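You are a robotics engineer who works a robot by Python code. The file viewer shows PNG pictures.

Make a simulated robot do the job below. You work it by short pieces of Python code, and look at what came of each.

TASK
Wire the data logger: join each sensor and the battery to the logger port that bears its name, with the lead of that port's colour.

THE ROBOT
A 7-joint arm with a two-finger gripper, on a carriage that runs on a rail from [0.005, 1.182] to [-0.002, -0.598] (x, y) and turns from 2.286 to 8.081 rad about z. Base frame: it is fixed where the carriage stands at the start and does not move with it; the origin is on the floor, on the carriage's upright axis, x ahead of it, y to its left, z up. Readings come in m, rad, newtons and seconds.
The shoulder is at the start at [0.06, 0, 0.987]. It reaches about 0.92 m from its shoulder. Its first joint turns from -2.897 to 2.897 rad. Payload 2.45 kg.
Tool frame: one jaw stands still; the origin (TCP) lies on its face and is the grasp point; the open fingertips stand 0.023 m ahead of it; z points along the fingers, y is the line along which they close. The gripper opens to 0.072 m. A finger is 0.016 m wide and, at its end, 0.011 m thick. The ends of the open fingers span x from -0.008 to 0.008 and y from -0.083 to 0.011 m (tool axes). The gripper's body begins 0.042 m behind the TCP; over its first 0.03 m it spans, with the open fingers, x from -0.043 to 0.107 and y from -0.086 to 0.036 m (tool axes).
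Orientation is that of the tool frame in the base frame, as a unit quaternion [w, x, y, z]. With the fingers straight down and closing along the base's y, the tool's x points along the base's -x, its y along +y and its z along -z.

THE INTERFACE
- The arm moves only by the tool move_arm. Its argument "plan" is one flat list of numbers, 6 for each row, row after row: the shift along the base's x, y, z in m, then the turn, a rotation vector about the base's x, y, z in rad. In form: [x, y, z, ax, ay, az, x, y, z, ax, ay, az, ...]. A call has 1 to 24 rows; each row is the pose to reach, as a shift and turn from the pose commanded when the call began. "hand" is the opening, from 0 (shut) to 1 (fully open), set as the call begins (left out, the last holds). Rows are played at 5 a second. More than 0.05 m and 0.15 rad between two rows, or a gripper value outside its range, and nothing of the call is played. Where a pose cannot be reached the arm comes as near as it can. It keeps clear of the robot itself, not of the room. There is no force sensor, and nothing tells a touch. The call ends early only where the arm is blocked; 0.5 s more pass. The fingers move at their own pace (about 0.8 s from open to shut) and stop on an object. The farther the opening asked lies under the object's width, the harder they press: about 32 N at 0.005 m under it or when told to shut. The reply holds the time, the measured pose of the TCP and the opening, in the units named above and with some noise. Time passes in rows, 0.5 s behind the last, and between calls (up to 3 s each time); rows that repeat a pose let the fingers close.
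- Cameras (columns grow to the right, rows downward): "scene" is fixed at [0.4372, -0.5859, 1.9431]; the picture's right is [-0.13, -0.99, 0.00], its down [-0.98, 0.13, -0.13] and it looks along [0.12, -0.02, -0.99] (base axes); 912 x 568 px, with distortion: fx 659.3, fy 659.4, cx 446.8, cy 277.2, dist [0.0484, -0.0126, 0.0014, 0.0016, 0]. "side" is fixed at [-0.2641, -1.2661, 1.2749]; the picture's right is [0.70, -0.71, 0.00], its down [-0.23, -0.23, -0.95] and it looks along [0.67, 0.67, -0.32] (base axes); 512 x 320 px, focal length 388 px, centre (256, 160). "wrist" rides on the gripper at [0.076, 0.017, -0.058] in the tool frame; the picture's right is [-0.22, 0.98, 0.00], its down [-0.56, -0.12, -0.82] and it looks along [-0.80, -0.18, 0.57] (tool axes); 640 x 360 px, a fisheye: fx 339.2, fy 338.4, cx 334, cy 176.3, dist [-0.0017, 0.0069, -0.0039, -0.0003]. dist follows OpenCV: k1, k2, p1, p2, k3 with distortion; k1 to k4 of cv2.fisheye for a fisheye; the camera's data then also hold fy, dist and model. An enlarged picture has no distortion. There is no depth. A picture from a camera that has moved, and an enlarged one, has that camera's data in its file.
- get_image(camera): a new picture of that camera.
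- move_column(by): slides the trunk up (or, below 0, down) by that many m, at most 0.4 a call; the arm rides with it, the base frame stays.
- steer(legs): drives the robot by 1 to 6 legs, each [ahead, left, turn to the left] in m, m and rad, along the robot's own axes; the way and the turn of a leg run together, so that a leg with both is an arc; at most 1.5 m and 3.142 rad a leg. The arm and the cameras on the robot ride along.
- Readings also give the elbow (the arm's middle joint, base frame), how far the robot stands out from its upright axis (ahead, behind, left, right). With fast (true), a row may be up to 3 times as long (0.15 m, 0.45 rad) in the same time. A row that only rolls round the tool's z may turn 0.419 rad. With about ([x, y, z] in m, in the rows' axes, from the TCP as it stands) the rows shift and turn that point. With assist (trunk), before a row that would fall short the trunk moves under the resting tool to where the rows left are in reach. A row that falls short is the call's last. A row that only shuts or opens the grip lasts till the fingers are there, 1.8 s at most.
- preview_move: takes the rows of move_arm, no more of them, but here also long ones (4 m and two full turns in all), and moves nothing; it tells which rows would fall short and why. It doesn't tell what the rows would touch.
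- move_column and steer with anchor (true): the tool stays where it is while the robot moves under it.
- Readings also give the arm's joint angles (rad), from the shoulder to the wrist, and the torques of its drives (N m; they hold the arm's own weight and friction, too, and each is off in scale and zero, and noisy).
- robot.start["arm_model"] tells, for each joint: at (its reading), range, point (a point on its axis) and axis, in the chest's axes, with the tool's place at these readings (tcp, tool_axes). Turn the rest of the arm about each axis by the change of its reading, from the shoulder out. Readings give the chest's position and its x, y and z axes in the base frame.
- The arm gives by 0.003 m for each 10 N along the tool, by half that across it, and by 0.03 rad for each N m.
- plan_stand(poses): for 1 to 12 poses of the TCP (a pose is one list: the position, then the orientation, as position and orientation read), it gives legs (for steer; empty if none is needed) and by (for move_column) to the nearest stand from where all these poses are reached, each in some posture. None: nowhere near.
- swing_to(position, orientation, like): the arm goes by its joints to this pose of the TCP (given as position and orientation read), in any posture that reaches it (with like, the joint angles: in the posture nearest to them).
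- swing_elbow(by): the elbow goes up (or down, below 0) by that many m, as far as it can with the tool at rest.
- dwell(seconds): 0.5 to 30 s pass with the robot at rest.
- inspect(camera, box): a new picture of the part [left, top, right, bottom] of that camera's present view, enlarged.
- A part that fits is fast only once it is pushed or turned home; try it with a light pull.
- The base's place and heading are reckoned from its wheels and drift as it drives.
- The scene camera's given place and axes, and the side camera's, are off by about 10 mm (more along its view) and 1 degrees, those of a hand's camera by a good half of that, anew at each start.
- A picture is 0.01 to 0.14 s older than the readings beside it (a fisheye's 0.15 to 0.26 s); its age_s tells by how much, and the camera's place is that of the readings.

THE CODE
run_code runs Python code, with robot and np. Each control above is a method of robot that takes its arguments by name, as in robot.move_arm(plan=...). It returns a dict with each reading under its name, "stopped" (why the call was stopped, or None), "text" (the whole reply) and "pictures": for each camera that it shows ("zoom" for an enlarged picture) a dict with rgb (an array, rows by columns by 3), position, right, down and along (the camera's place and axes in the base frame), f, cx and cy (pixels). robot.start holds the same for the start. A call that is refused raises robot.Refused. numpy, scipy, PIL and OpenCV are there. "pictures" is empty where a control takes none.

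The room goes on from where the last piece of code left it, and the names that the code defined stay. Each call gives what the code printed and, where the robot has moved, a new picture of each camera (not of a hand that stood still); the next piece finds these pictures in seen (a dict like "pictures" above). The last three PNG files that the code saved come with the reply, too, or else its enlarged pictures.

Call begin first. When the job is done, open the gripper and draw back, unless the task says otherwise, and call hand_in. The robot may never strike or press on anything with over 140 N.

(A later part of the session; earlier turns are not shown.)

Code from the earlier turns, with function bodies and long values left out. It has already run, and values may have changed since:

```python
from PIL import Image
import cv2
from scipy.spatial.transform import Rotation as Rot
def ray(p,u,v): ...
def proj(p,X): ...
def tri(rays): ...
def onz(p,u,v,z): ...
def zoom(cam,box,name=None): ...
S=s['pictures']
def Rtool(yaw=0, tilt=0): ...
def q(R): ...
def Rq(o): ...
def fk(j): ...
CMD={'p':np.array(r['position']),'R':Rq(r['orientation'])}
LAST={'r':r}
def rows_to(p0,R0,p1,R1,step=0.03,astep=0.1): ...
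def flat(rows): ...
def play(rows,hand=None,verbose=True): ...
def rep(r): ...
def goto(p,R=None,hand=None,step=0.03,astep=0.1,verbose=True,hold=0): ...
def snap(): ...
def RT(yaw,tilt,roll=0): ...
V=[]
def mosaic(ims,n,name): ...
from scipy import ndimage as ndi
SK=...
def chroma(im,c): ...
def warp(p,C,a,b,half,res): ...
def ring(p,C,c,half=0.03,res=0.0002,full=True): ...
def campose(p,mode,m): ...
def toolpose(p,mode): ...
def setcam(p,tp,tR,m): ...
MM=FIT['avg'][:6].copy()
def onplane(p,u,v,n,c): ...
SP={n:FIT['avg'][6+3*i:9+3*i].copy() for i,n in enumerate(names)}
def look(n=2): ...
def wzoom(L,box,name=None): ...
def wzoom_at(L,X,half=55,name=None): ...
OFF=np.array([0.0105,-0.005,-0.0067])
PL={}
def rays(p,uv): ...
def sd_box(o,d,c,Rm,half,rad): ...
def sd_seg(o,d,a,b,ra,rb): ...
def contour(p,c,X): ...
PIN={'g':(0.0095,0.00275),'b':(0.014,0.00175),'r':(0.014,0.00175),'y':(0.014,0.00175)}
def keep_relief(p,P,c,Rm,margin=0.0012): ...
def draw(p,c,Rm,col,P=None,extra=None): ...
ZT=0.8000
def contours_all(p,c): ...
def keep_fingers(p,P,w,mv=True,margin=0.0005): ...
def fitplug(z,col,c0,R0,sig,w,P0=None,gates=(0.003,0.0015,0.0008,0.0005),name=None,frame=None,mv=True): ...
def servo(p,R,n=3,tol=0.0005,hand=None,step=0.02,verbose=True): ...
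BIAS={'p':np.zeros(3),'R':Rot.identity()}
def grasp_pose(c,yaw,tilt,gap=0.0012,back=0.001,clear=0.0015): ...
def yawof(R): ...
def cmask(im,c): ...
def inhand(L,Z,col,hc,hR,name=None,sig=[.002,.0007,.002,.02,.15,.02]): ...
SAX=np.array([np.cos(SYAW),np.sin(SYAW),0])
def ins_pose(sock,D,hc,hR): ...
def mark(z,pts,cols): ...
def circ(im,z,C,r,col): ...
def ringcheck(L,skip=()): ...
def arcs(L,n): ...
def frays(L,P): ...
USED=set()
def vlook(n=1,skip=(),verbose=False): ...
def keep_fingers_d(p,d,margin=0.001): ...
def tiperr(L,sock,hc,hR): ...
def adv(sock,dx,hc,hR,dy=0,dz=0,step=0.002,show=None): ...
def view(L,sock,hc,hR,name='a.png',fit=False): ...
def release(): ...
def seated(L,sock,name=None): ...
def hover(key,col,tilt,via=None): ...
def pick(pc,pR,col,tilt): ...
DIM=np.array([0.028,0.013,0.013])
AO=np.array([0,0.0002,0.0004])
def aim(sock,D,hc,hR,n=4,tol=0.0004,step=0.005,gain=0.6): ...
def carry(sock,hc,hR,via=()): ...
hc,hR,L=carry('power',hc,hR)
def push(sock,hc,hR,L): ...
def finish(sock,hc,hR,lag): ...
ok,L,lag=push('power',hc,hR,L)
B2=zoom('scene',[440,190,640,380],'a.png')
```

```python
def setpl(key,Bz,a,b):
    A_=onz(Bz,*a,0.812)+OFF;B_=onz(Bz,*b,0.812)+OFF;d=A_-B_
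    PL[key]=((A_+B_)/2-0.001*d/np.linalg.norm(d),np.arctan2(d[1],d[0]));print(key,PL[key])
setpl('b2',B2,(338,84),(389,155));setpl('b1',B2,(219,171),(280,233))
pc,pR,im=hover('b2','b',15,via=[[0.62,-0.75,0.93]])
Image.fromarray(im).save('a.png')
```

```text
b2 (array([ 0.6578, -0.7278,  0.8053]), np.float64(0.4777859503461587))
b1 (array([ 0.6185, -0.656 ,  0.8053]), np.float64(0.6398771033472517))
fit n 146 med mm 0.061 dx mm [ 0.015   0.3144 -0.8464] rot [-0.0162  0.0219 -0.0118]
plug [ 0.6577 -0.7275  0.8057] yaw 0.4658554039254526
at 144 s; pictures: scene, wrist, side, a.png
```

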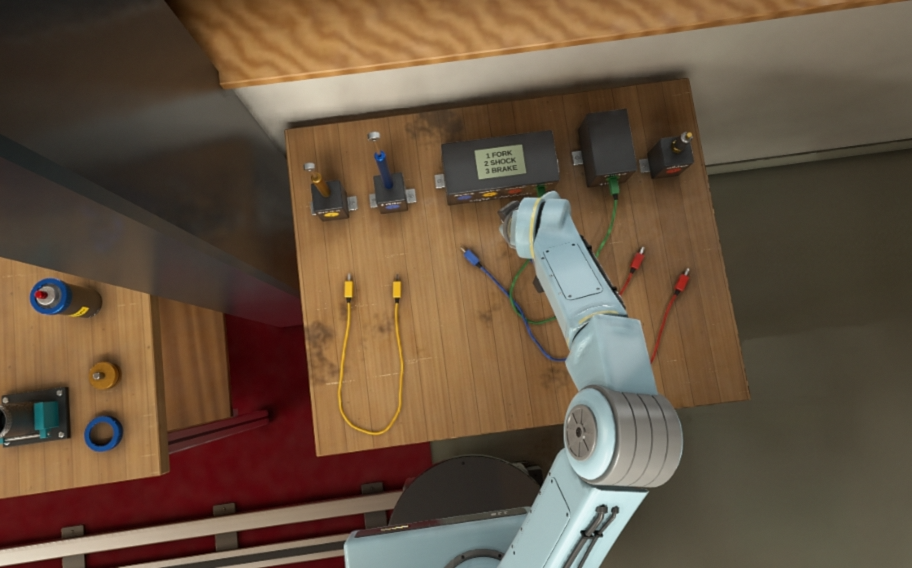

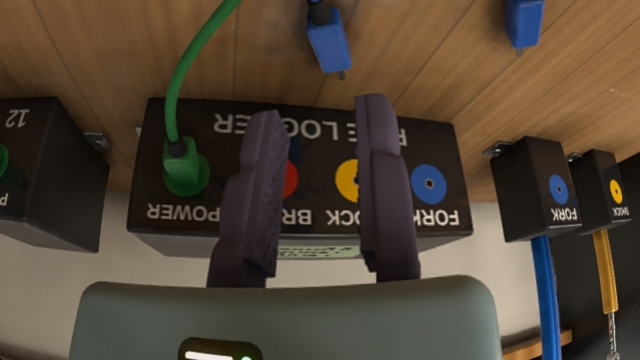

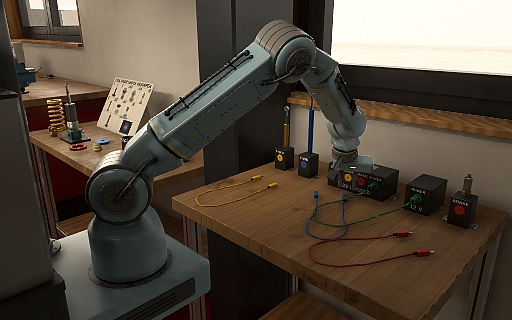

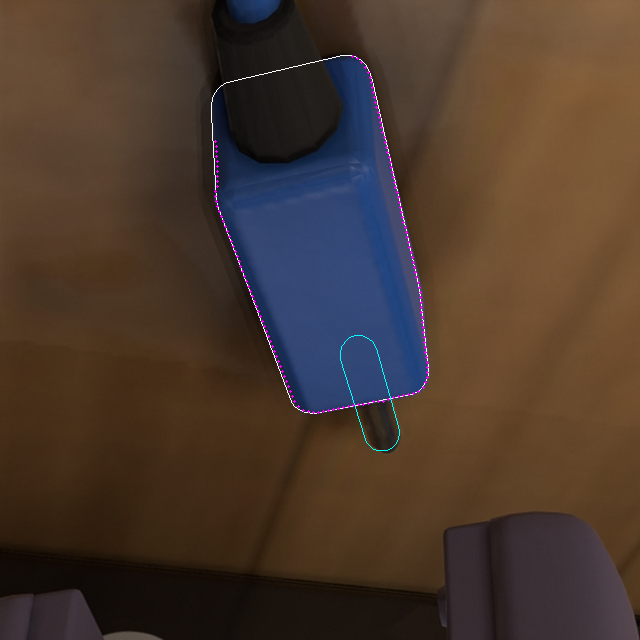

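```python
def refine(p,mk,P):
    sm=cv2.GaussianBlur(mk.astype(np.float32),(0,0),4)
    gx=ndi.map_coordinates(cv2.Sobel(sm,cv2.CV_32F,1,0),[P[:,1],P[:,0]],order=1);gy=ndi.map_coordinates(cv2.Sobel(sm,cv2.CV_32F,0,1),[P[:,1],P[:,0]],order=1)
    N=-np.stack([gx,gy],1);N/=np.linalg.norm(N,axis=1)[:,None]+1e-9;Tn=N[:,::-1]*[1,-1]
    f=cv2.GaussianBlur(p['rgb'].astype(np.float32),(0,0),0.8);t=np.arange(-3.5,5.01,0.25)
    prof=0
    for k in(-2,-1,0,1,2):
        Q=P[:,None]+t[None,:,None]*N[:,None]+k*Tn[:,None]
        prof=prof+np.stack([ndi.map_coordinates(f[...,c],[Q[...,1],Q[...,0]],order=1,mode='nearest') for c in range(3)],-1)
    g=np.linalg.norm(prof[:,4:]-prof[:,:-4],axis=2);k=g.argmax(1)
    ok=(k>0)&(k<g.shape[1]-1)
    return (P+t[2:-2][k][:,None]*N)[ok]
def _cont(p,mk,stepn):
    H,W=mk.shape
    P=max(cv2.findContours(mk.astype(np.uint8),cv2.RETR_EXTERNAL,cv2.CHAIN_APPROX_NONE)[0],key=len)[:,0].astype(float)
    P=P[(P[:,0]>5)&(P[:,0]<W-6)&(P[:,1]>5)&(P[:,1]<H-6)][::stepn]
    return refine(p,mk,P) if len(P) else P
def contour(p,c,X):
    m=cmask(p['rgb'],c);lab,n=ndi.label(m)
    u,v=proj(p,X)[0].astype(int)
    sub=lab[max(v-50,0):v+50,max(u-50,0):u+50];k=np.bincount(sub[sub>0]).argmax()
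    return _cont(p,ndi.binary_fill_holes(lab==k),5)
def contours_all(p,c):
    m=cmask(p['rgb'],c);lab,n=ndi.label(m)
    return np.vstack([_cont(p,ndi.binary_fill_holes(lab==k),4) for k in range(1,n+1) if (lab==k).sum()>=300])
def cmask(im,c):
    f=cv2.GaussianBlur(im.astype(np.float32),(0,0),1.0);r,g,b=f[...,0],f[...,1],f[...,2]
    if c=='g': m=(g>r*0.9+1)&(g>b*1.2+2)
    if c=='b': m=(b>r*1.22+2)&(b>g*1.05)
    if c=='r': m=(r>g*2.0+3)&(r>b*1.9)
    if c=='y': m=(g>b*2.6+6)&(r>g)
    return ndi.binary_opening(m,iterations=2)
L=look();Z=wzoom_at(L,pc,60)
pc,pR,im0=fitplug(Z,'b',pc*[1,1,0]+[0,0,ZT+0.0065],Rot.from_euler('z',yawof(pR)),[.003,.003,.0004,.01,.02,.1],L['w'],gates=(0.002,0.001,0.0005))
import inspect as _i
def grasp_pose(c,yaw,tilt,gap=0.0012,back=0.001,clear=0.0008):
    R=RT(yaw,tilt);t=np.radians(tilt)
    zt=ZT+clear+0.023*np.cos(t)+0.008*np.sin(t)
    ax=np.array([np.cos(yaw),np.sin(yaw),0]);lf=np.array([-np.sin(yaw),np.cos(yaw),0])
    p=c-ax*(back+(zt-ZT-0.0075)*np.tan(t))+lf*(0.0065+gap);p[2]=zt
    return p,R
hc,hR,im=pick(pc,pR,'b',15);Image.fromarray(np.hstack([im0,im])).save('a.png')
```

```text
fit n 183 med mm 0.025 dx mm [-0.2701  0.1336 -0.5684] rot [-0.0072  0.0135  0.0105]
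  servo err mm [-1.2978 -2.386  -1.6375] [-0.0044 -0.0016 -0.0014]
  servo err mm [-0.2323  1.0469 -0.9764] [ 0.0006 -0.0021  0.0053]
fit n 159 med mm 0.016 dx mm [ 1.4151 -0.9524  0.4026] rot [ 0.0055 -0.011   0.0028]
  servo err mm [-0.152   0.5994 -0.3395] [-0.0011 -0.0012  0.0076]
  servo err mm [-0.017   0.6538  0.3394] [ 0.0003 -0.002  -0.0015]
fit n 102 med mm 0.012 dx mm [-0.2461  1.3226 -0.3098] rot [-0.0005  0.0055 -0.0014]
before closing [-0.6063 -6.4113 20.0624]
t 154.3 pos [ 0.65   -0.7227  0.8645] err mm [-0.8281  1.0261  0.5391] rot [0.0012 0.0017 0.0007] w 0.0117 j [0.571, 0.852, 0.494, 1.567, -0.517, 0.71, -0.674]
fit n 91 med mm 0.018 dx mm [-0.2435  0.1433 -0.144 ] rot [0.0012 0.0033 0.0022]
in hand c mm [-0.8498 -5.7067 19.9184] pitch deg 15.19 side -0.14 tip [-27.8715  -5.7748  27.2549] w 0.0117
at 155 s; pictures: scene, wrist, side, a.png
```

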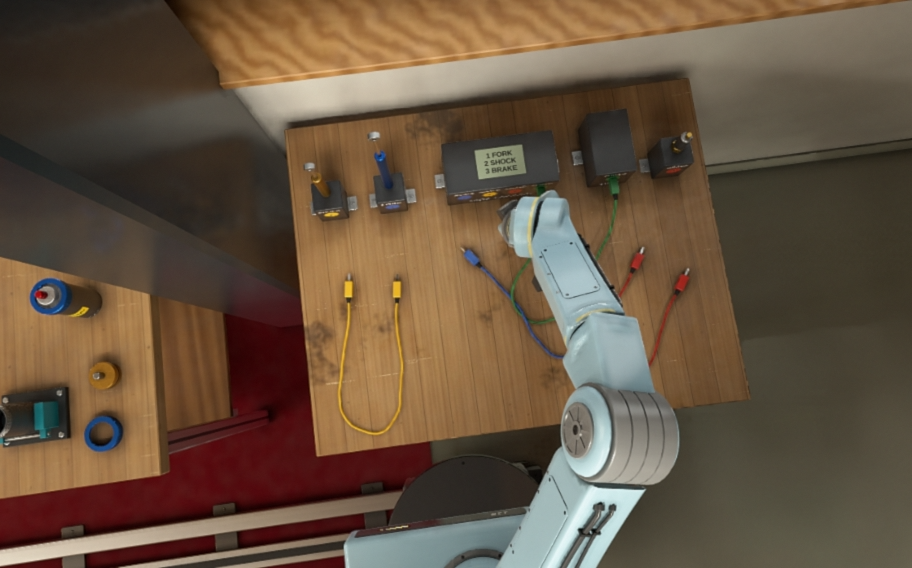

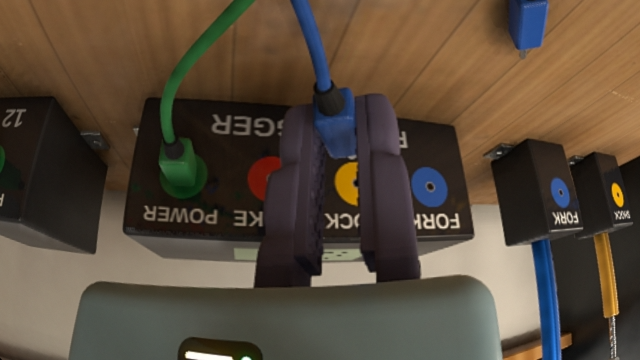

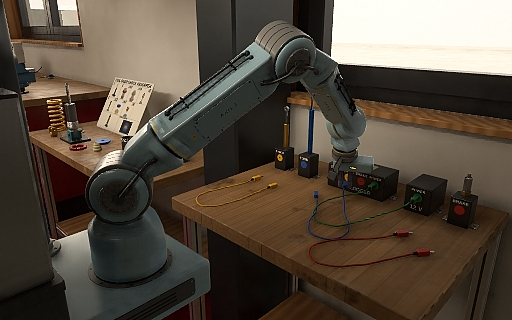

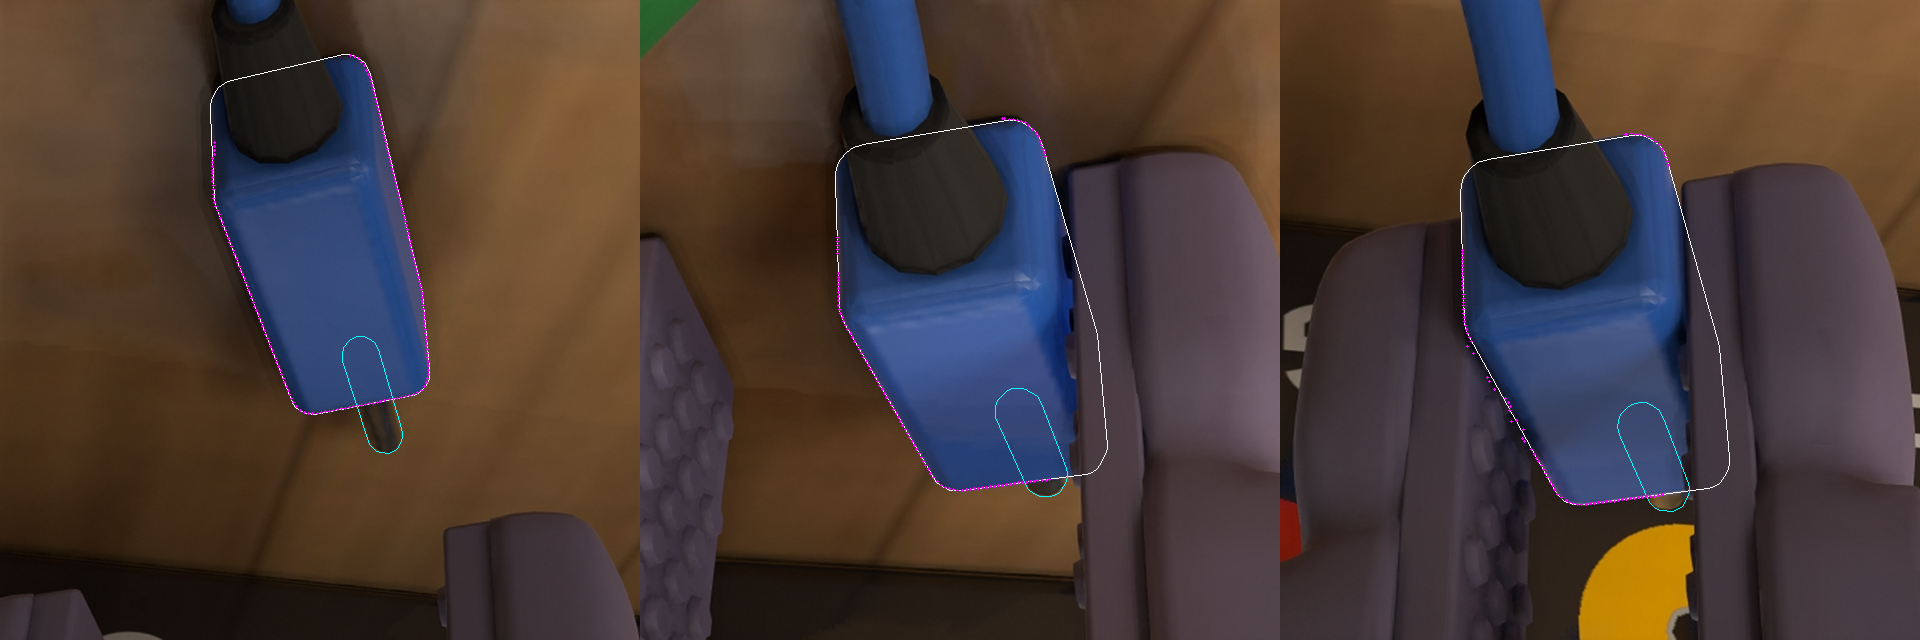

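```python
AO=np.array([0,0.0001,0.0002])
hc,hR,L=carry('Lfork',hc,hR)
```

```text
t 157.0 pos [ 0.6504 -0.648   0.8673] err mm [-1.8605  0.913   0.7602] rot [ 0.0013 -0.0017 -0.0051] w 0.0117 j [0.239, 0.757, 0.213, 1.663, -0.401, 0.557, -0.023]
fit n 77 med mm 0.060 dx mm [ 0.4867 -0.194  -0.4692] rot [0.0101 0.0057 0.0223]
in hand c mm [-0.3632 -5.9008 19.4492] pitch deg 15.52 side -1.53 tip [-27.3332  -6.6462  26.9366] w 0.0117
   rings [('fork', 48), ('Lshock', 16), ('Lbrake', 48)] corr mm [ 0.2304 -0.107   0.0731] [ 0.0004 -0.0002 -0.0002] med 0.063
  D 24.4  y -1.56  z -0.67  ang [-0.0158  0.0026]
  D 24.2  y -0.64  z -0.71  ang [-0.0155  0.0028]
   rings [('fork', 48), ('Lshock', 18), ('Lbrake', 48)] corr mm [-0.1626 -0.4131 -0.0345] [ 0.0003 -0.0001 -0.0004] med 0.054
  D 17.6  y -1.00  z -1.04  ang [-0.0161  0.0023]
  D 16.5  y 0.33  z 0.35  ang [-0.016   0.0037]
tq [1.03, -27.67, 2.14, -6.51, -0.17, -0.28, 0.02]
at 162 s; pictures: scene, wrist, side, a.png
```

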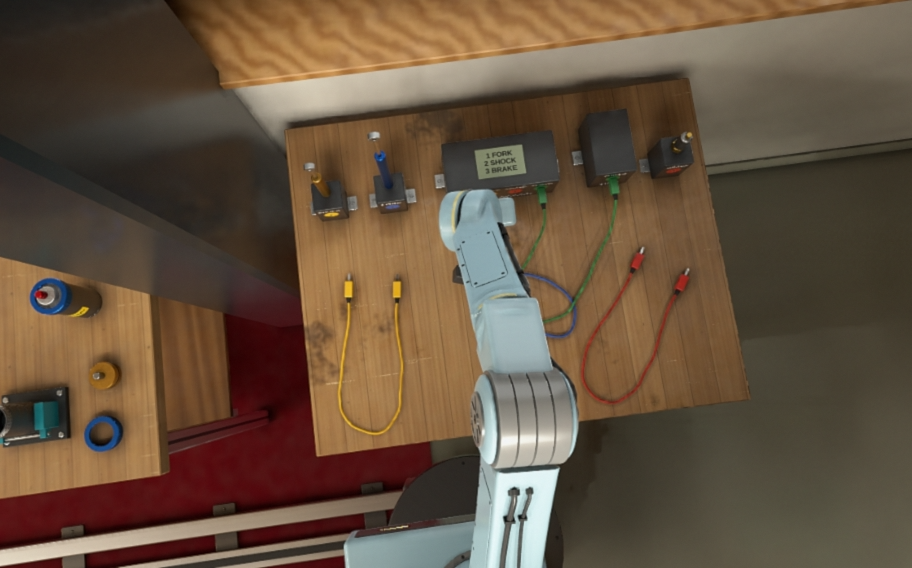

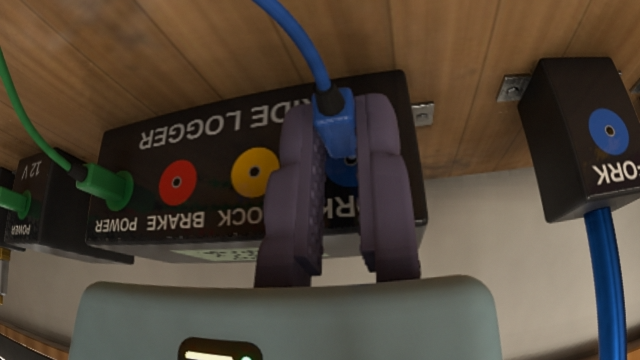

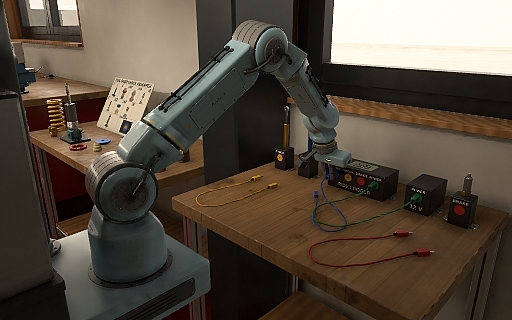

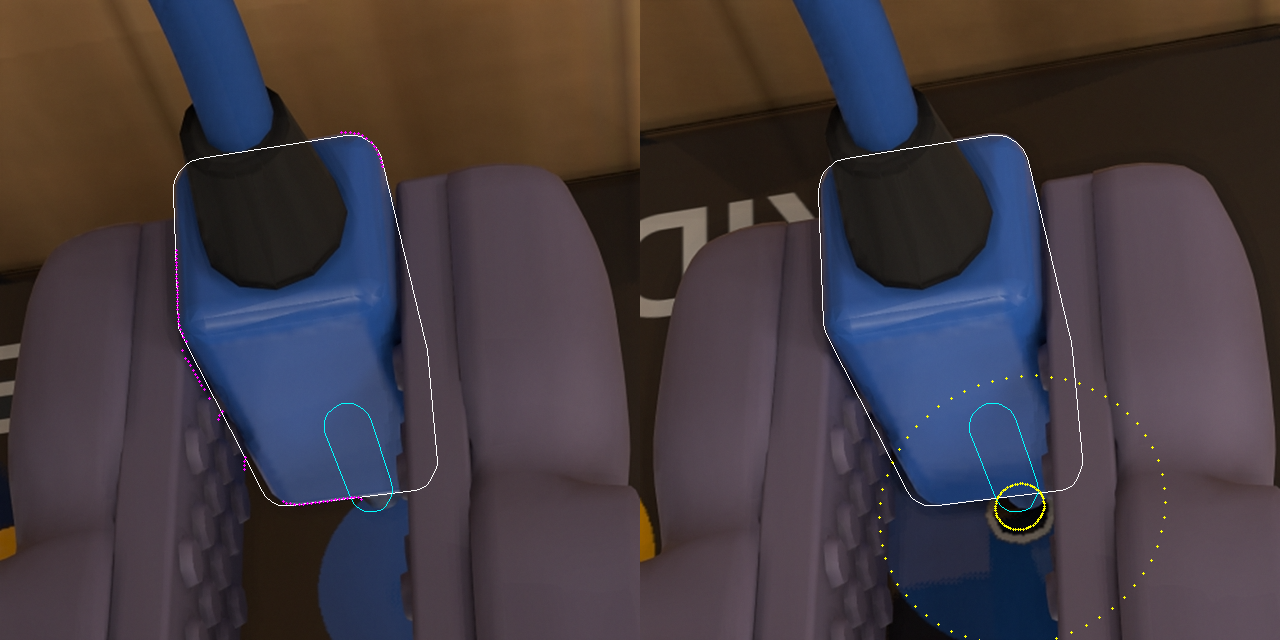

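```python
hc=np.array([-0.8498,-5.7067,19.9184])/1e3;hR=RT(0,15.19).inv()
def inhand(L,Z,col,hc,hR,name=None,sig=[.002,.00015,.002,.006,.15,.004]):
    a=hR.apply([1,0,0]);hR=RT(0,np.degrees(np.arctan2(a[2],-a[0]))).inv();hc=np.array([hc[0],-0.0057,hc[2]])
    c0=L['tp']+L['tR'].apply(hc);R0=L['tR']*hR
    c,R,im=fitplug(Z,col,c0,R0,sig,L['w'],frame=L['tR'],name=name,mv=False,gates=(0.0015,0.0007,0.0003,0.0002))
    hc=L['tR'].inv().apply(c-L['tp']);hR=L['tR'].inv()*R
    a=hR.apply([1,0,0])
    print('in hand c mm',hc*1e3,'pitch deg %.2f'%np.degrees(np.arctan2(a[2],-a[0])),'side %.2f'%np.degrees(a[1]),'tip',(hc+a*(DIM[0]/2+PIN[col][0]))*1e3,'w',L['w'])
    return hc,hR,im
def carry(sock,hc,hR,via=()):
    col=SK[sock][1]
    p,R=ins_pose(sock,0.045,hc,hR)
    for v in via: goto(v,step=0.012,verbose=False)
    goto(p+[0,0,0.004],R,step=0.012,astep=0.06)
    L=aim(sock,PIN[col][0]+0.010,hc,hR,n=1,step=0.008)
    Z,im0=view(L,sock,hc,hR,name=None)
    L=aim(sock,PIN[col][0]+0.003,hc,hR)
    Z,im1=view(L,sock,hc,hR,name=None)
    mosaic([im0,im1],2,'a.png');print('tq',LAST['r']['joint torques'])
    return hc,hR,L
L=aim('Lfork',0.017,hc,hR)
Z,im=view(L,'Lfork',hc,hR)
```

```text
rings [('fork', 48), ('Lshock', 20), ('Lbrake', 48)] corr mm [-0.4159 -0.2692 -1.1471] [-0.0003  0.0003 -0.0003] med 0.047
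  D 17.0  y 0.09  z 0.93  ang [ 0.0027 -0.0006]
  D 16.8  y 1.08  z -0.17  ang [ 0.0026 -0.0007]
  D 16.8  y 1.06  z -0.15  ang [ 0.0026 -0.0007]
  D 16.9  y 0.01  z -0.22  ang [ 0.0032 -0.0008]
  D 16.9  y -0.01  z -0.21  ang [ 0.0031 -0.0008]
at 167 s; pictures: scene, wrist, side, a.png
```

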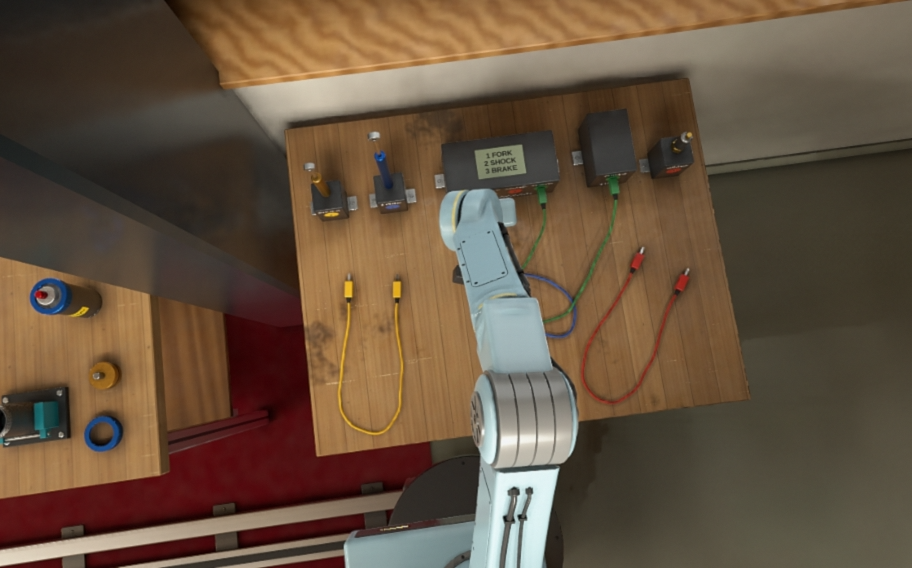

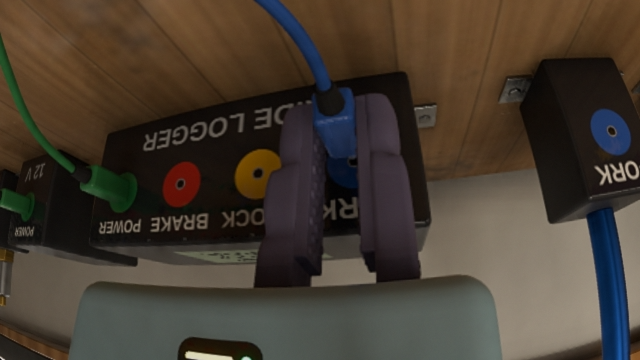

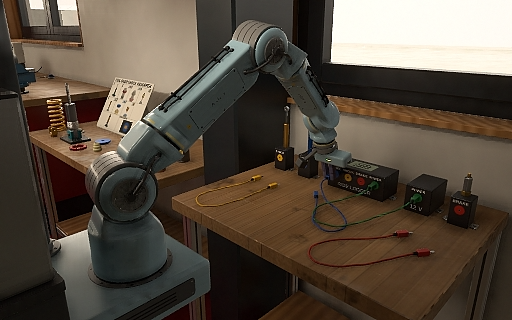

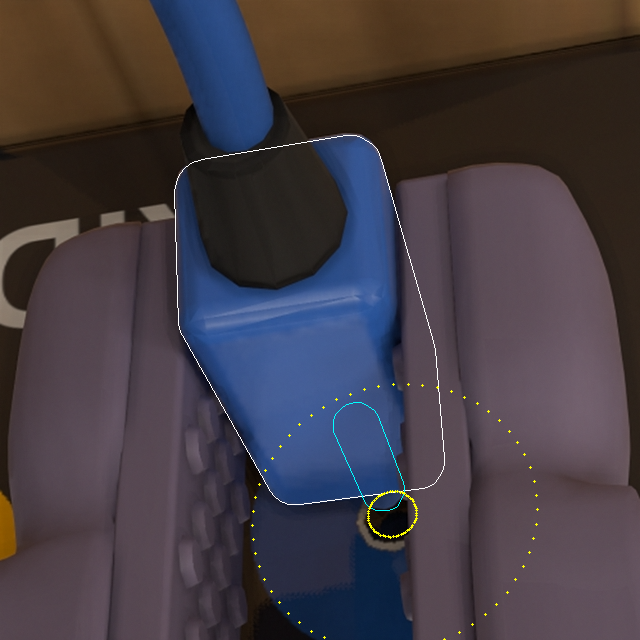

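```python
L,e=adv('Lfork',0.0015,hc,hR,dy=-0.0002,dz=0.0004)
ok,L,lag=push('Lfork',hc,hR,L)
if ok: finish('Lfork',hc,hR,lag)
else: view(L,'Lfork',hc,hR)
```

```text
cmdD 15.5  D 15.9  y -0.07  z 0.70  ang [0.0032 0.0001] w 0.0117 tq [1.21, -27.55, 1.97, -6.44, -0.12, -0.32, 0.04]
  cmdD 11.5  D 11.1  y 0.14  z 0.50  ang [ 0.0021 -0.0025] w 0.0117 tq [0.46, -28.65, 2.63, -7.55, -0.16, -0.51, 0.0]
  cmdD 7.5  D 9.5  y 0.25  z 0.49  ang [-0.0008 -0.0044] w 0.0117 tq [-0.3, -28.53, 3.33, -7.98, -0.14, -0.88, 0.02]
  cmdD 3.5  D 5.7  y 0.20  z 0.51  ang [-0.0008 -0.0066] w 0.0117 tq [-0.27, -28.22, 3.19, -9.09, -0.07, -1.12, -0.01]
  cmdD -0.5  D 1.7  y -0.03  z 0.30  ang [-0.0015 -0.0051] w 0.0117 tq [-0.66, -28.26, 2.93, -8.79, -0.14, -1.34, 0.0]
  cmdD -2.5  D -0.5  y -0.22  z 0.19  ang [-0.0015 -0.0097] w 0.0117 tq [0.83, -30.14, 2.2, -10.89, -0.25, -1.73, 0.03]
  cmdD -4.5  D -0.4  y -0.20  z 0.18  ang [-0.0012 -0.0106] w 0.0117 tq [0.91, -29.94, 2.19, -11.13, -0.32, -1.9, -0.05]
  cmdD -6.5  D -0.3  y -0.09  z 0.21  ang [-0.0031 -0.0155] w 0.0117 tq [0.04, -31.85, 3.46, -13.5, -0.36, -2.63, -0.04]
  cmdD -8.5  D -0.1  y -0.02  z 0.29  ang [-0.003  -0.0173] w 0.0117 tq [-0.55, -31.72, 3.47, -14.3, -0.29, -3.0, -0.09]
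  cmdD -0.5  D -0.3  y -0.16  z 0.23  ang [ 0.002 -0.004] w 0.0117 tq [0.7, -30.42, 2.73, -7.88, -0.15, -0.56, -0.04]
  cmdD 1.5  D 0.2  y 0.26  z 0.55  ang [0.0039 0.0015] w 0.0117 tq [0.93, -29.33, 2.38, -5.33, -0.09, 0.34, 0.0]
  cmdD -1.0  D 0.1  y 0.19  z 0.47  ang [ 0.0035 -0.0005] w 0.0117 tq [0.29, -28.89, 1.86, -6.64, -0.18, -0.36, 0.02]
t 183.6 pos [ 0.6962 -0.6441  0.8992] err mm [1.6358 0.6497 0.9662] rot [ 0.0024 -0.0014  0.0031] w 0.0216 j [0.215, 0.801, 0.22, 1.45, -0.422, 0.752, -0.108]
   rings [('fork', 48), ('Lshock', 48), ('Lbrake', 48)] corr mm [-0.561   0.4309 -0.5818] [ 0.0011 -0.0001  0.    ] med 0.063
fit n 95 med mm 0.008 dx mm [ 0.1732 -0.1849  0.2009] rot [0.0029 0.0015 0.0067]
at 184 s; pictures: scene, wrist, side, a.png, b.png
```

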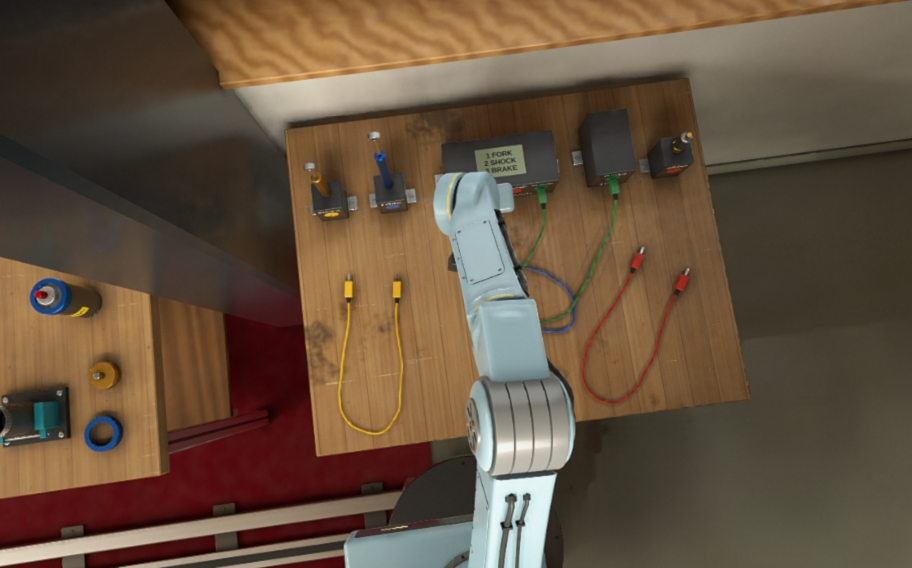

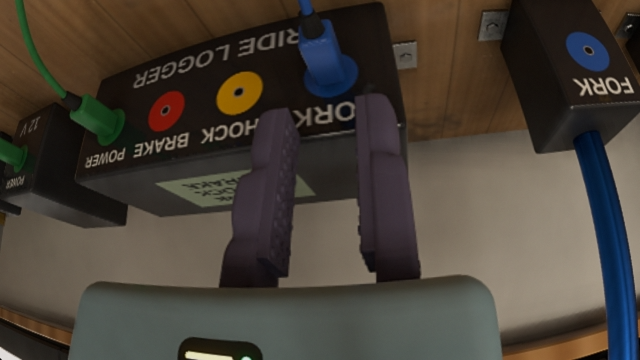

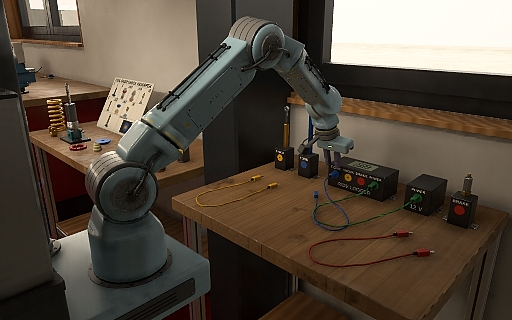

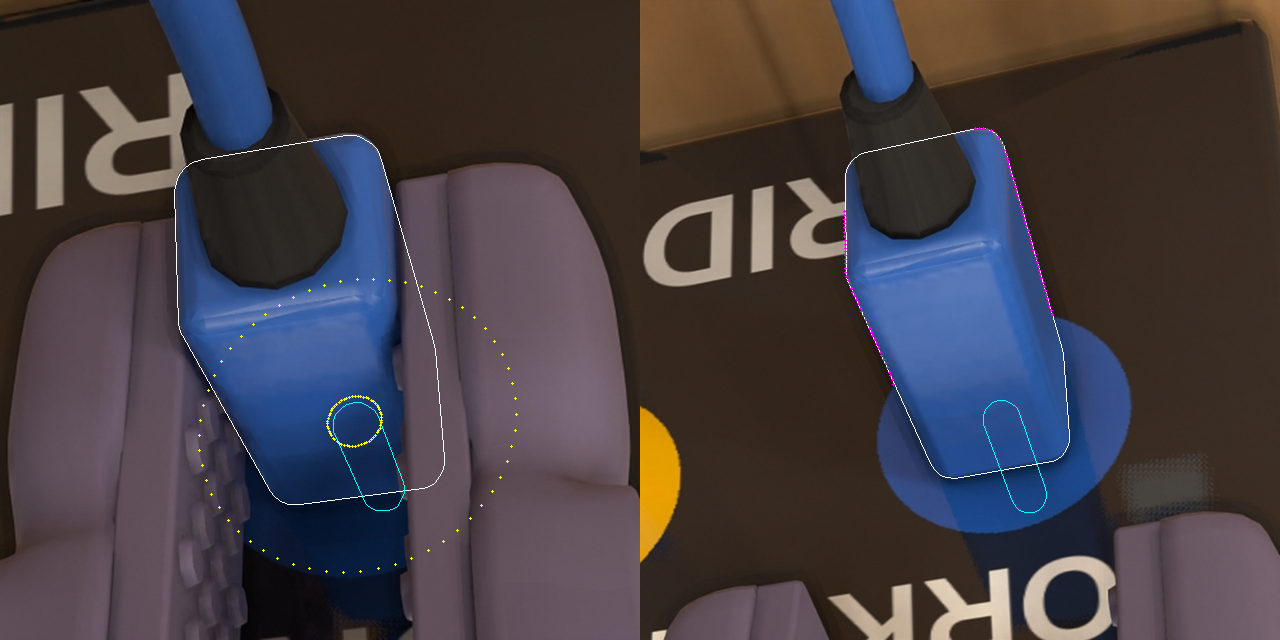

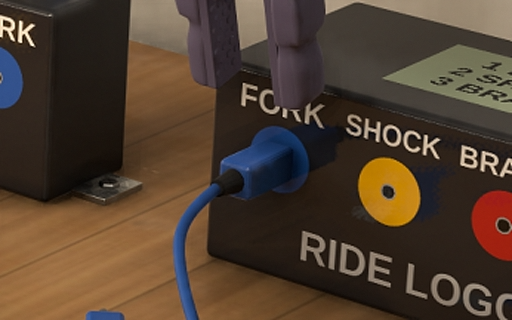

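```python
goto([0.64,-0.66,0.93],step=0.02,verbose=False)
goto([0.60,-0.90,0.95],RT(0,20),step=0.03)
B2=zoom('scene',[440,190,640,380],'a.png')
L=look()
u,v=proj(S['side'],L['tp']-OFF+[-0.03,0,0.07])[0];Zs=zoom('side',[u-70,v-50,u+70,v+50])
u,v=proj(S['scene'],L['tp']-OFF+[0,0,0.07])[0];Zt=zoom('scene',[u-80,v-50,u+80,v+50])
def boxdraw(z,L,lo,hi,col=(255,0,0)):
    im=z['rgb'].copy();C=np.array([[x,y,w] for x in(lo[0],hi[0]) for y in(lo[1],hi[1]) for w in(lo[2],hi[2])])
    P=proj(z,L['tp']-OFF+L['tR'].apply(C)).astype(int)
    for i in range(8):
        for b in(1,2,4):
            if not i&b: cv2.line(im,tuple(map(int,P[i])),tuple(map(int,P[i|b])),col,1)
    return im
Image.fromarray(boxdraw(Zs,L,[-0.043,-0.086,-0.072],[0.107,0.036,-0.042])).save('b.png')
Image.fromarray(boxdraw(Zt,L,[-0.043,-0.086,-0.072],[0.107,0.036,-0.042])).save('c.png')
```

```text
t 187.6 pos [ 0.5978 -0.8984  0.9481] err mm [-2.2  1.6 -1.9] rot [-0.0043 -0.0026  0.0013] w 0.0216 j [0.829, 0.709, 0.419, 1.532, -0.347, 0.747, -0.628]
at 189 s; pictures: scene, wrist, side, a.png, b.png, c.png
```

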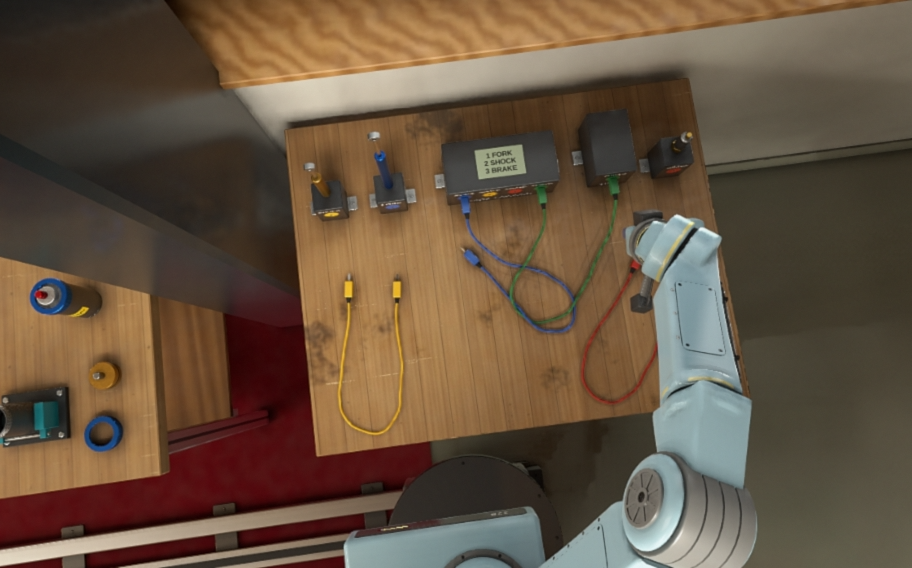

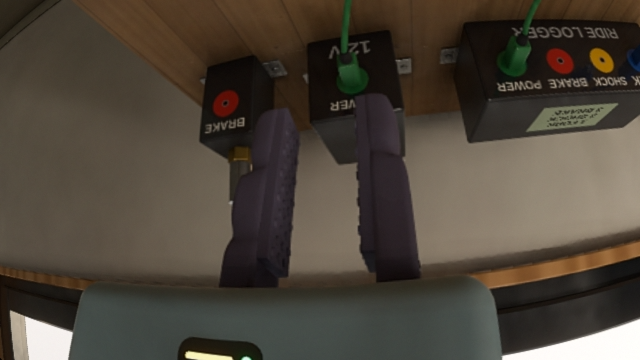

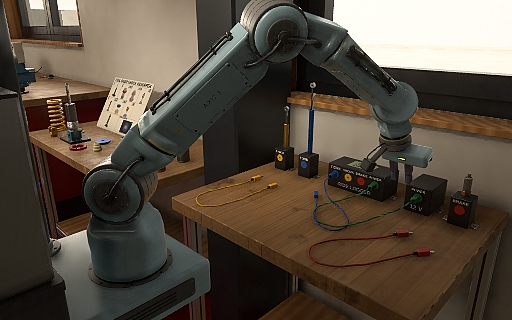

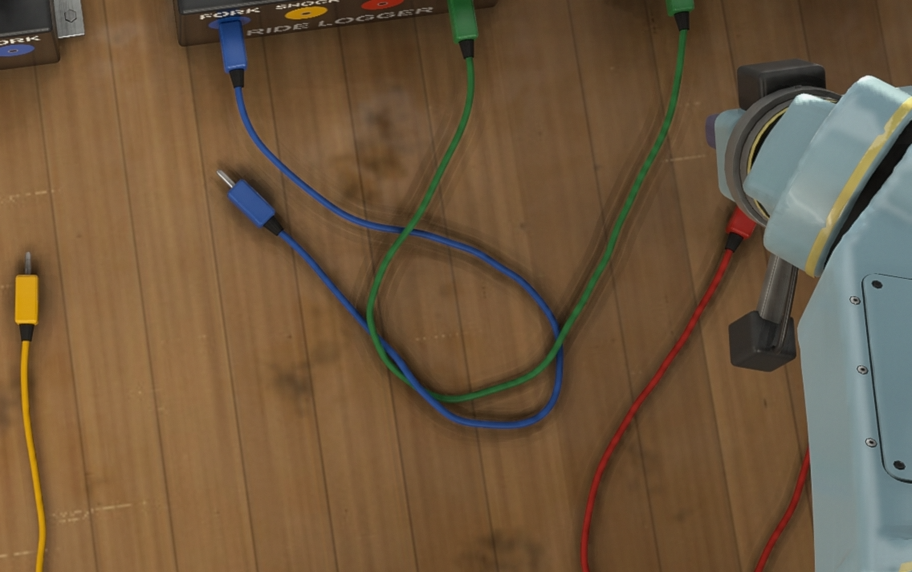

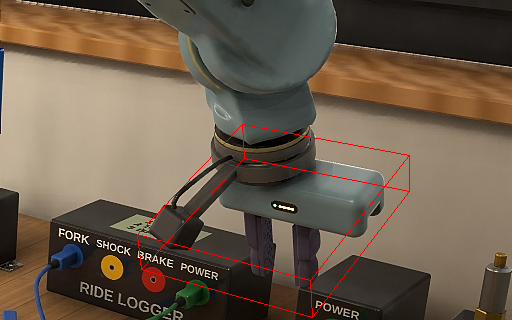

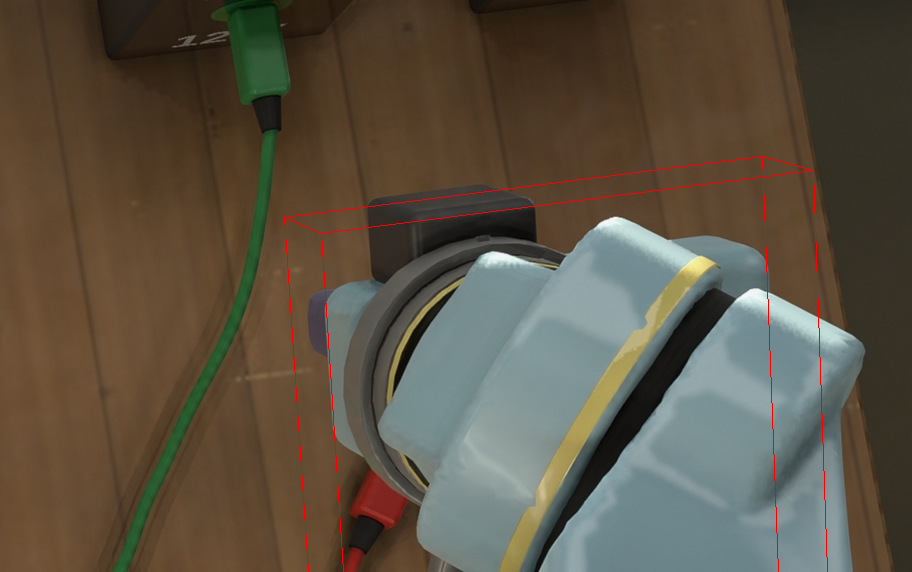

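```python
# rod axes from the calibrated wrist views
VC=[setcam(p,*toolpose(p,'avg'),MM) for p in V]
def rodxy(obs):
    A_=[];b_=[]
    for i,u,v in obs:
        o,d=ray(VC[i],u,v);n=np.array([-d[1],d[0]]);n/=np.linalg.norm(n);A_.append(n);b_.append(n@o[:2])
    return np.linalg.lstsq(np.array(A_),np.array(b_),rcond=None)[0]
print('fork',rodxy([(11,346,220),(10,509,190),(9,588,160),(3,494,230)]))
print('shock',rodxy([(11,487,220),(3,565,230)]))
print('brake',rodxy([(5,265,235),(4,257,245),(1,96,245)]))
o,d=ray(VC[11],335,220);o2,d2=ray(VC[11],357,220);print('fork dia',np.arccos(d@d2)*np.linalg.norm([0.743,-0.531,0.9]-o))
for t in (15,20,22,25):
    t_=np.radians(t);print(t,'front of block ahead of the face',-0.014-0.001-0.018*np.tan(t_)+0.043*np.cos(t_)-0.042*np.sin(t_))
pc,pR,im=hover('b1','b',22,via=[[0.60,-0.68,0.93]])
Image.fromarray(im).save('a.png')
```

```text
fork [ 0.748  -0.5304]
shock [ 0.7475 -0.4263]
brake [ 0.7448 -1.0145]
fork dia 0.015958661791571616
15 front of block ahead of the face 0.010841325172363855
20 front of block ahead of the face 0.0044904724573243335
22 front of block ahead of the face 0.0018629567578707304
25 front of block ahead of the face -0.0021722699973234054
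fit n 145 med mm 0.026 dx mm [ 0.6104  1.5382 -0.487 ] rot [-0.0056  0.0105  0.0069]
plug [ 0.6181 -0.6544  0.806 ] yaw 0.6467676821294626
at 195 s; pictures: scene, wrist, side, a.png
```

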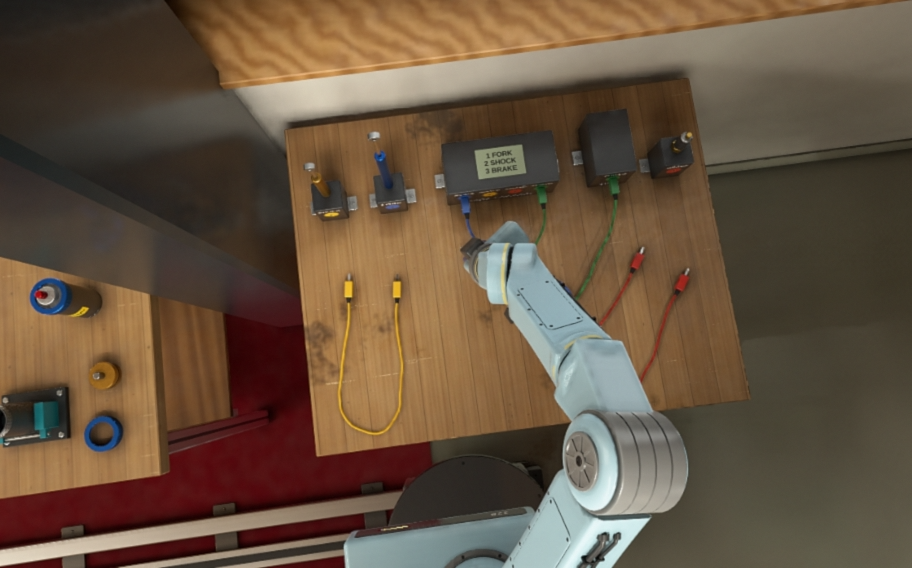

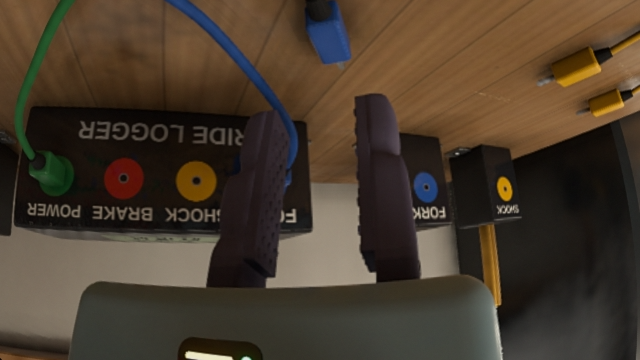

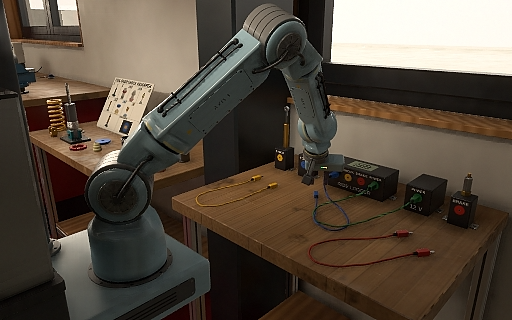

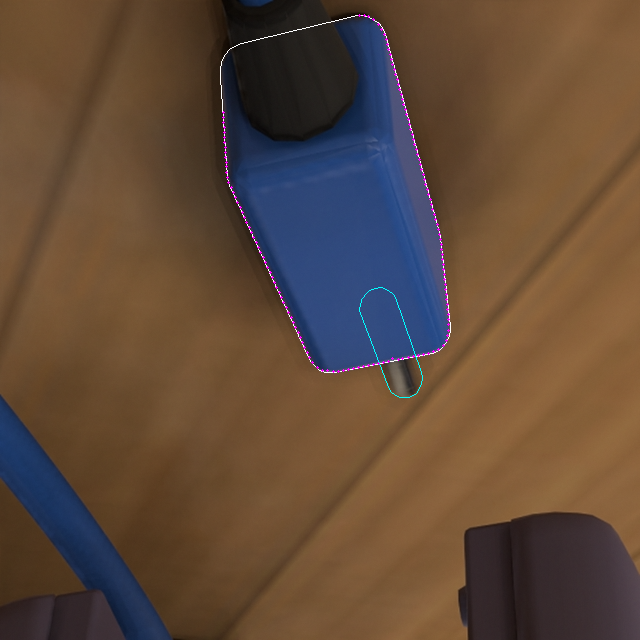

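```python
def pick(pc,pR,col,tilt,hand=0.30):
    gp,gR=grasp_pose(pc,yawof(pR),tilt,gap=0.003)
    L=servo(gp+[0,0,0.018],gR,n=1,tol=0.001,hand=hand,verbose=False)
    Z=wzoom_at(L,pc,60)
    pc2,pR2,im0=fitplug(Z,col,pc,pR,[.003,.003,.0004,.01,.02,.1],L['w'],gates=(0.003,0.0015,0.0005),mv=False)
    gp,gR=grasp_pose(pc2,yawof(pR2),tilt,gap=0.0027)
    L=servo(gp+[0,0,0.0005],gR,n=1,tol=0.0012,step=0.006)
    Z=wzoom_at(L,pc2,60)
    pc3,pR3,im0=fitplug(Z,col,pc2,pR2,[.003,.003,.0005,.01,.02,.1],L['w'],mv=False,gates=(0.003,0.0015,0.0005))
    hc0=L['tR'].inv().apply(pc3-L['tp']);print('before closing',hc0*1e3)
    if not(abs(hc0[0])<0.004 and -0.013<hc0[1]<-0.006 and 0.017<hc0[2]<0.0225):
        print('not closing');return None,None,im0
    play([(CMD['p'],CMD['R'])]*3,hand=0,verbose=False)
    goto(CMD['p']+[0,0,0.04],step=0.01)
    L=look(1);hc0[1]=-L['w']/2
    Z=wzoom_at(L,L['tp']+L['tR'].apply(hc0),60)
    hc,hR,im1=inhand(L,Z,col,hc0,RT(0,tilt).inv())
    return hc,hR,np.hstack([im0,im1])
hc,hR,im=pick(pc,pR,'b',18);Image.fromarray(im).save('a.png')
```

```text
fit n 173 med mm 0.020 dx mm [-0.2824 -0.9844 -0.3964] rot [-0.002   0.004  -0.0006]
  servo err mm [ 0.5709  0.3269 -0.9744] [0.0033 0.0016 0.0005]
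fit n 107 med mm 0.070 dx mm [-0.0644  0.4637 -0.259 ] rot [-0.0035 -0.0104 -0.061 ]
before closing [-0.4014 -8.7412 22.5094]
not closing
at 199 s; pictures: scene, wrist, side, a.png
```

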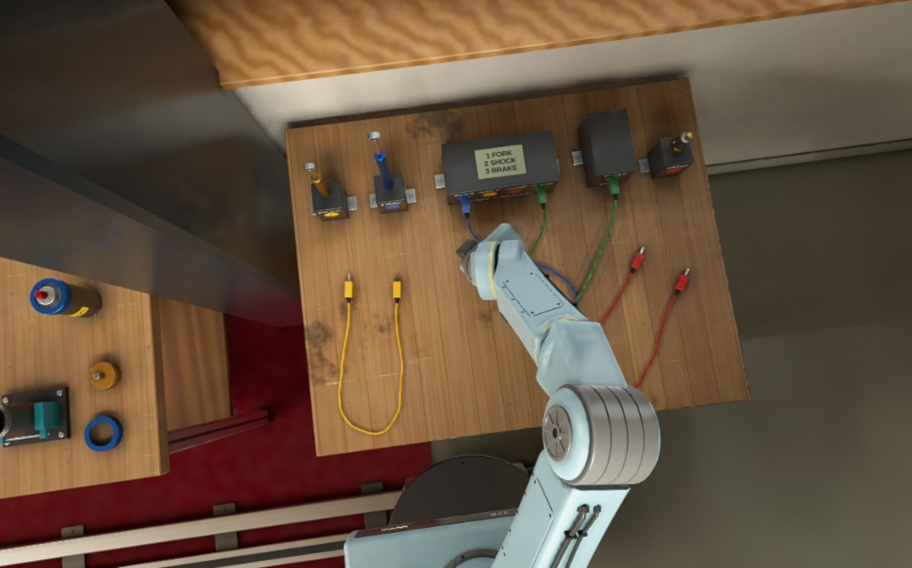

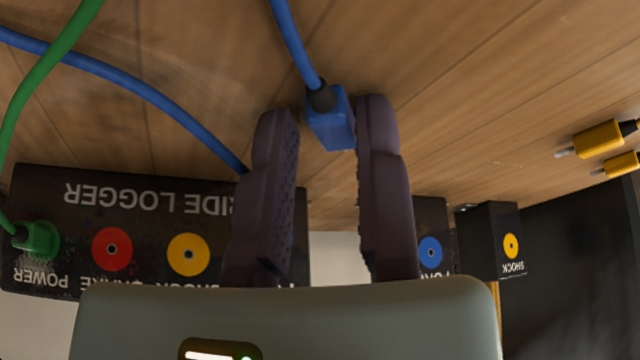

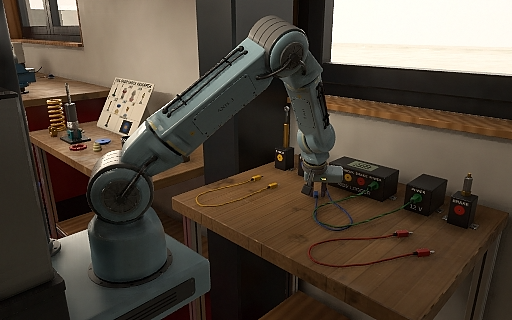

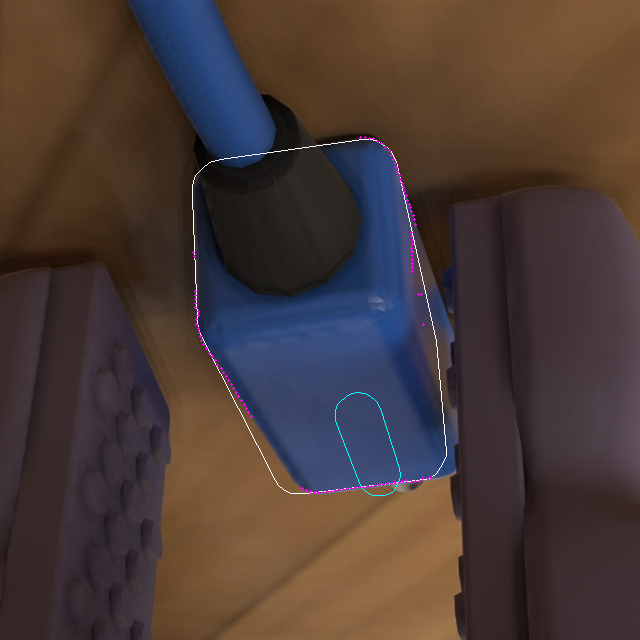

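```python
goto(CMD['p']+[0,0,-0.0016],hold=1)
def closelift(col,tilt,hc0=(0,-0.0057,0.0205)):
    play([(CMD['p'],CMD['R'])]*3,hand=0,verbose=False)
    goto(CMD['p']+[0,0,0.04],step=0.01)
    L=look(1);hc0=np.array(hc0)
    Z=wzoom_at(L,L['tp']+L['tR'].apply(hc0),60)
    return inhand(L,Z,col,hc0,RT(0,tilt).inv())
hc,hR,im=closelift('b',18);Image.fromarray(im).save('a.png')
```

```text
t 199.0 pos [ 0.609  -0.6513  0.8244] err mm [0.2459 0.1469 0.0508] rot [-0.0026 -0.0045 -0.0011] w 0.0214 j [0.504, 0.827, 0.475, 1.815, -0.424, 0.414, -0.67]
t 201.7 pos [ 0.6066 -0.6506  0.8625] err mm [-2.1541  0.8469 -1.8492] rot [-0.0018 -0.0067 -0.0006] w 0.0121 j [0.531, 0.759, 0.515, 1.81, -0.417, 0.501, -0.703]
fit n 82 med mm 0.069 dx mm [-0.8697  0.0001 -0.3184] rot [ 0.0022 -0.0189  0.0016]
in hand c mm [-0.8697 -5.6999 20.1816] pitch deg 16.92 side -0.13 tip [-27.6577  -5.7613  28.3303] w 0.0121
at 202 s; pictures: scene, wrist, side, a.png
```

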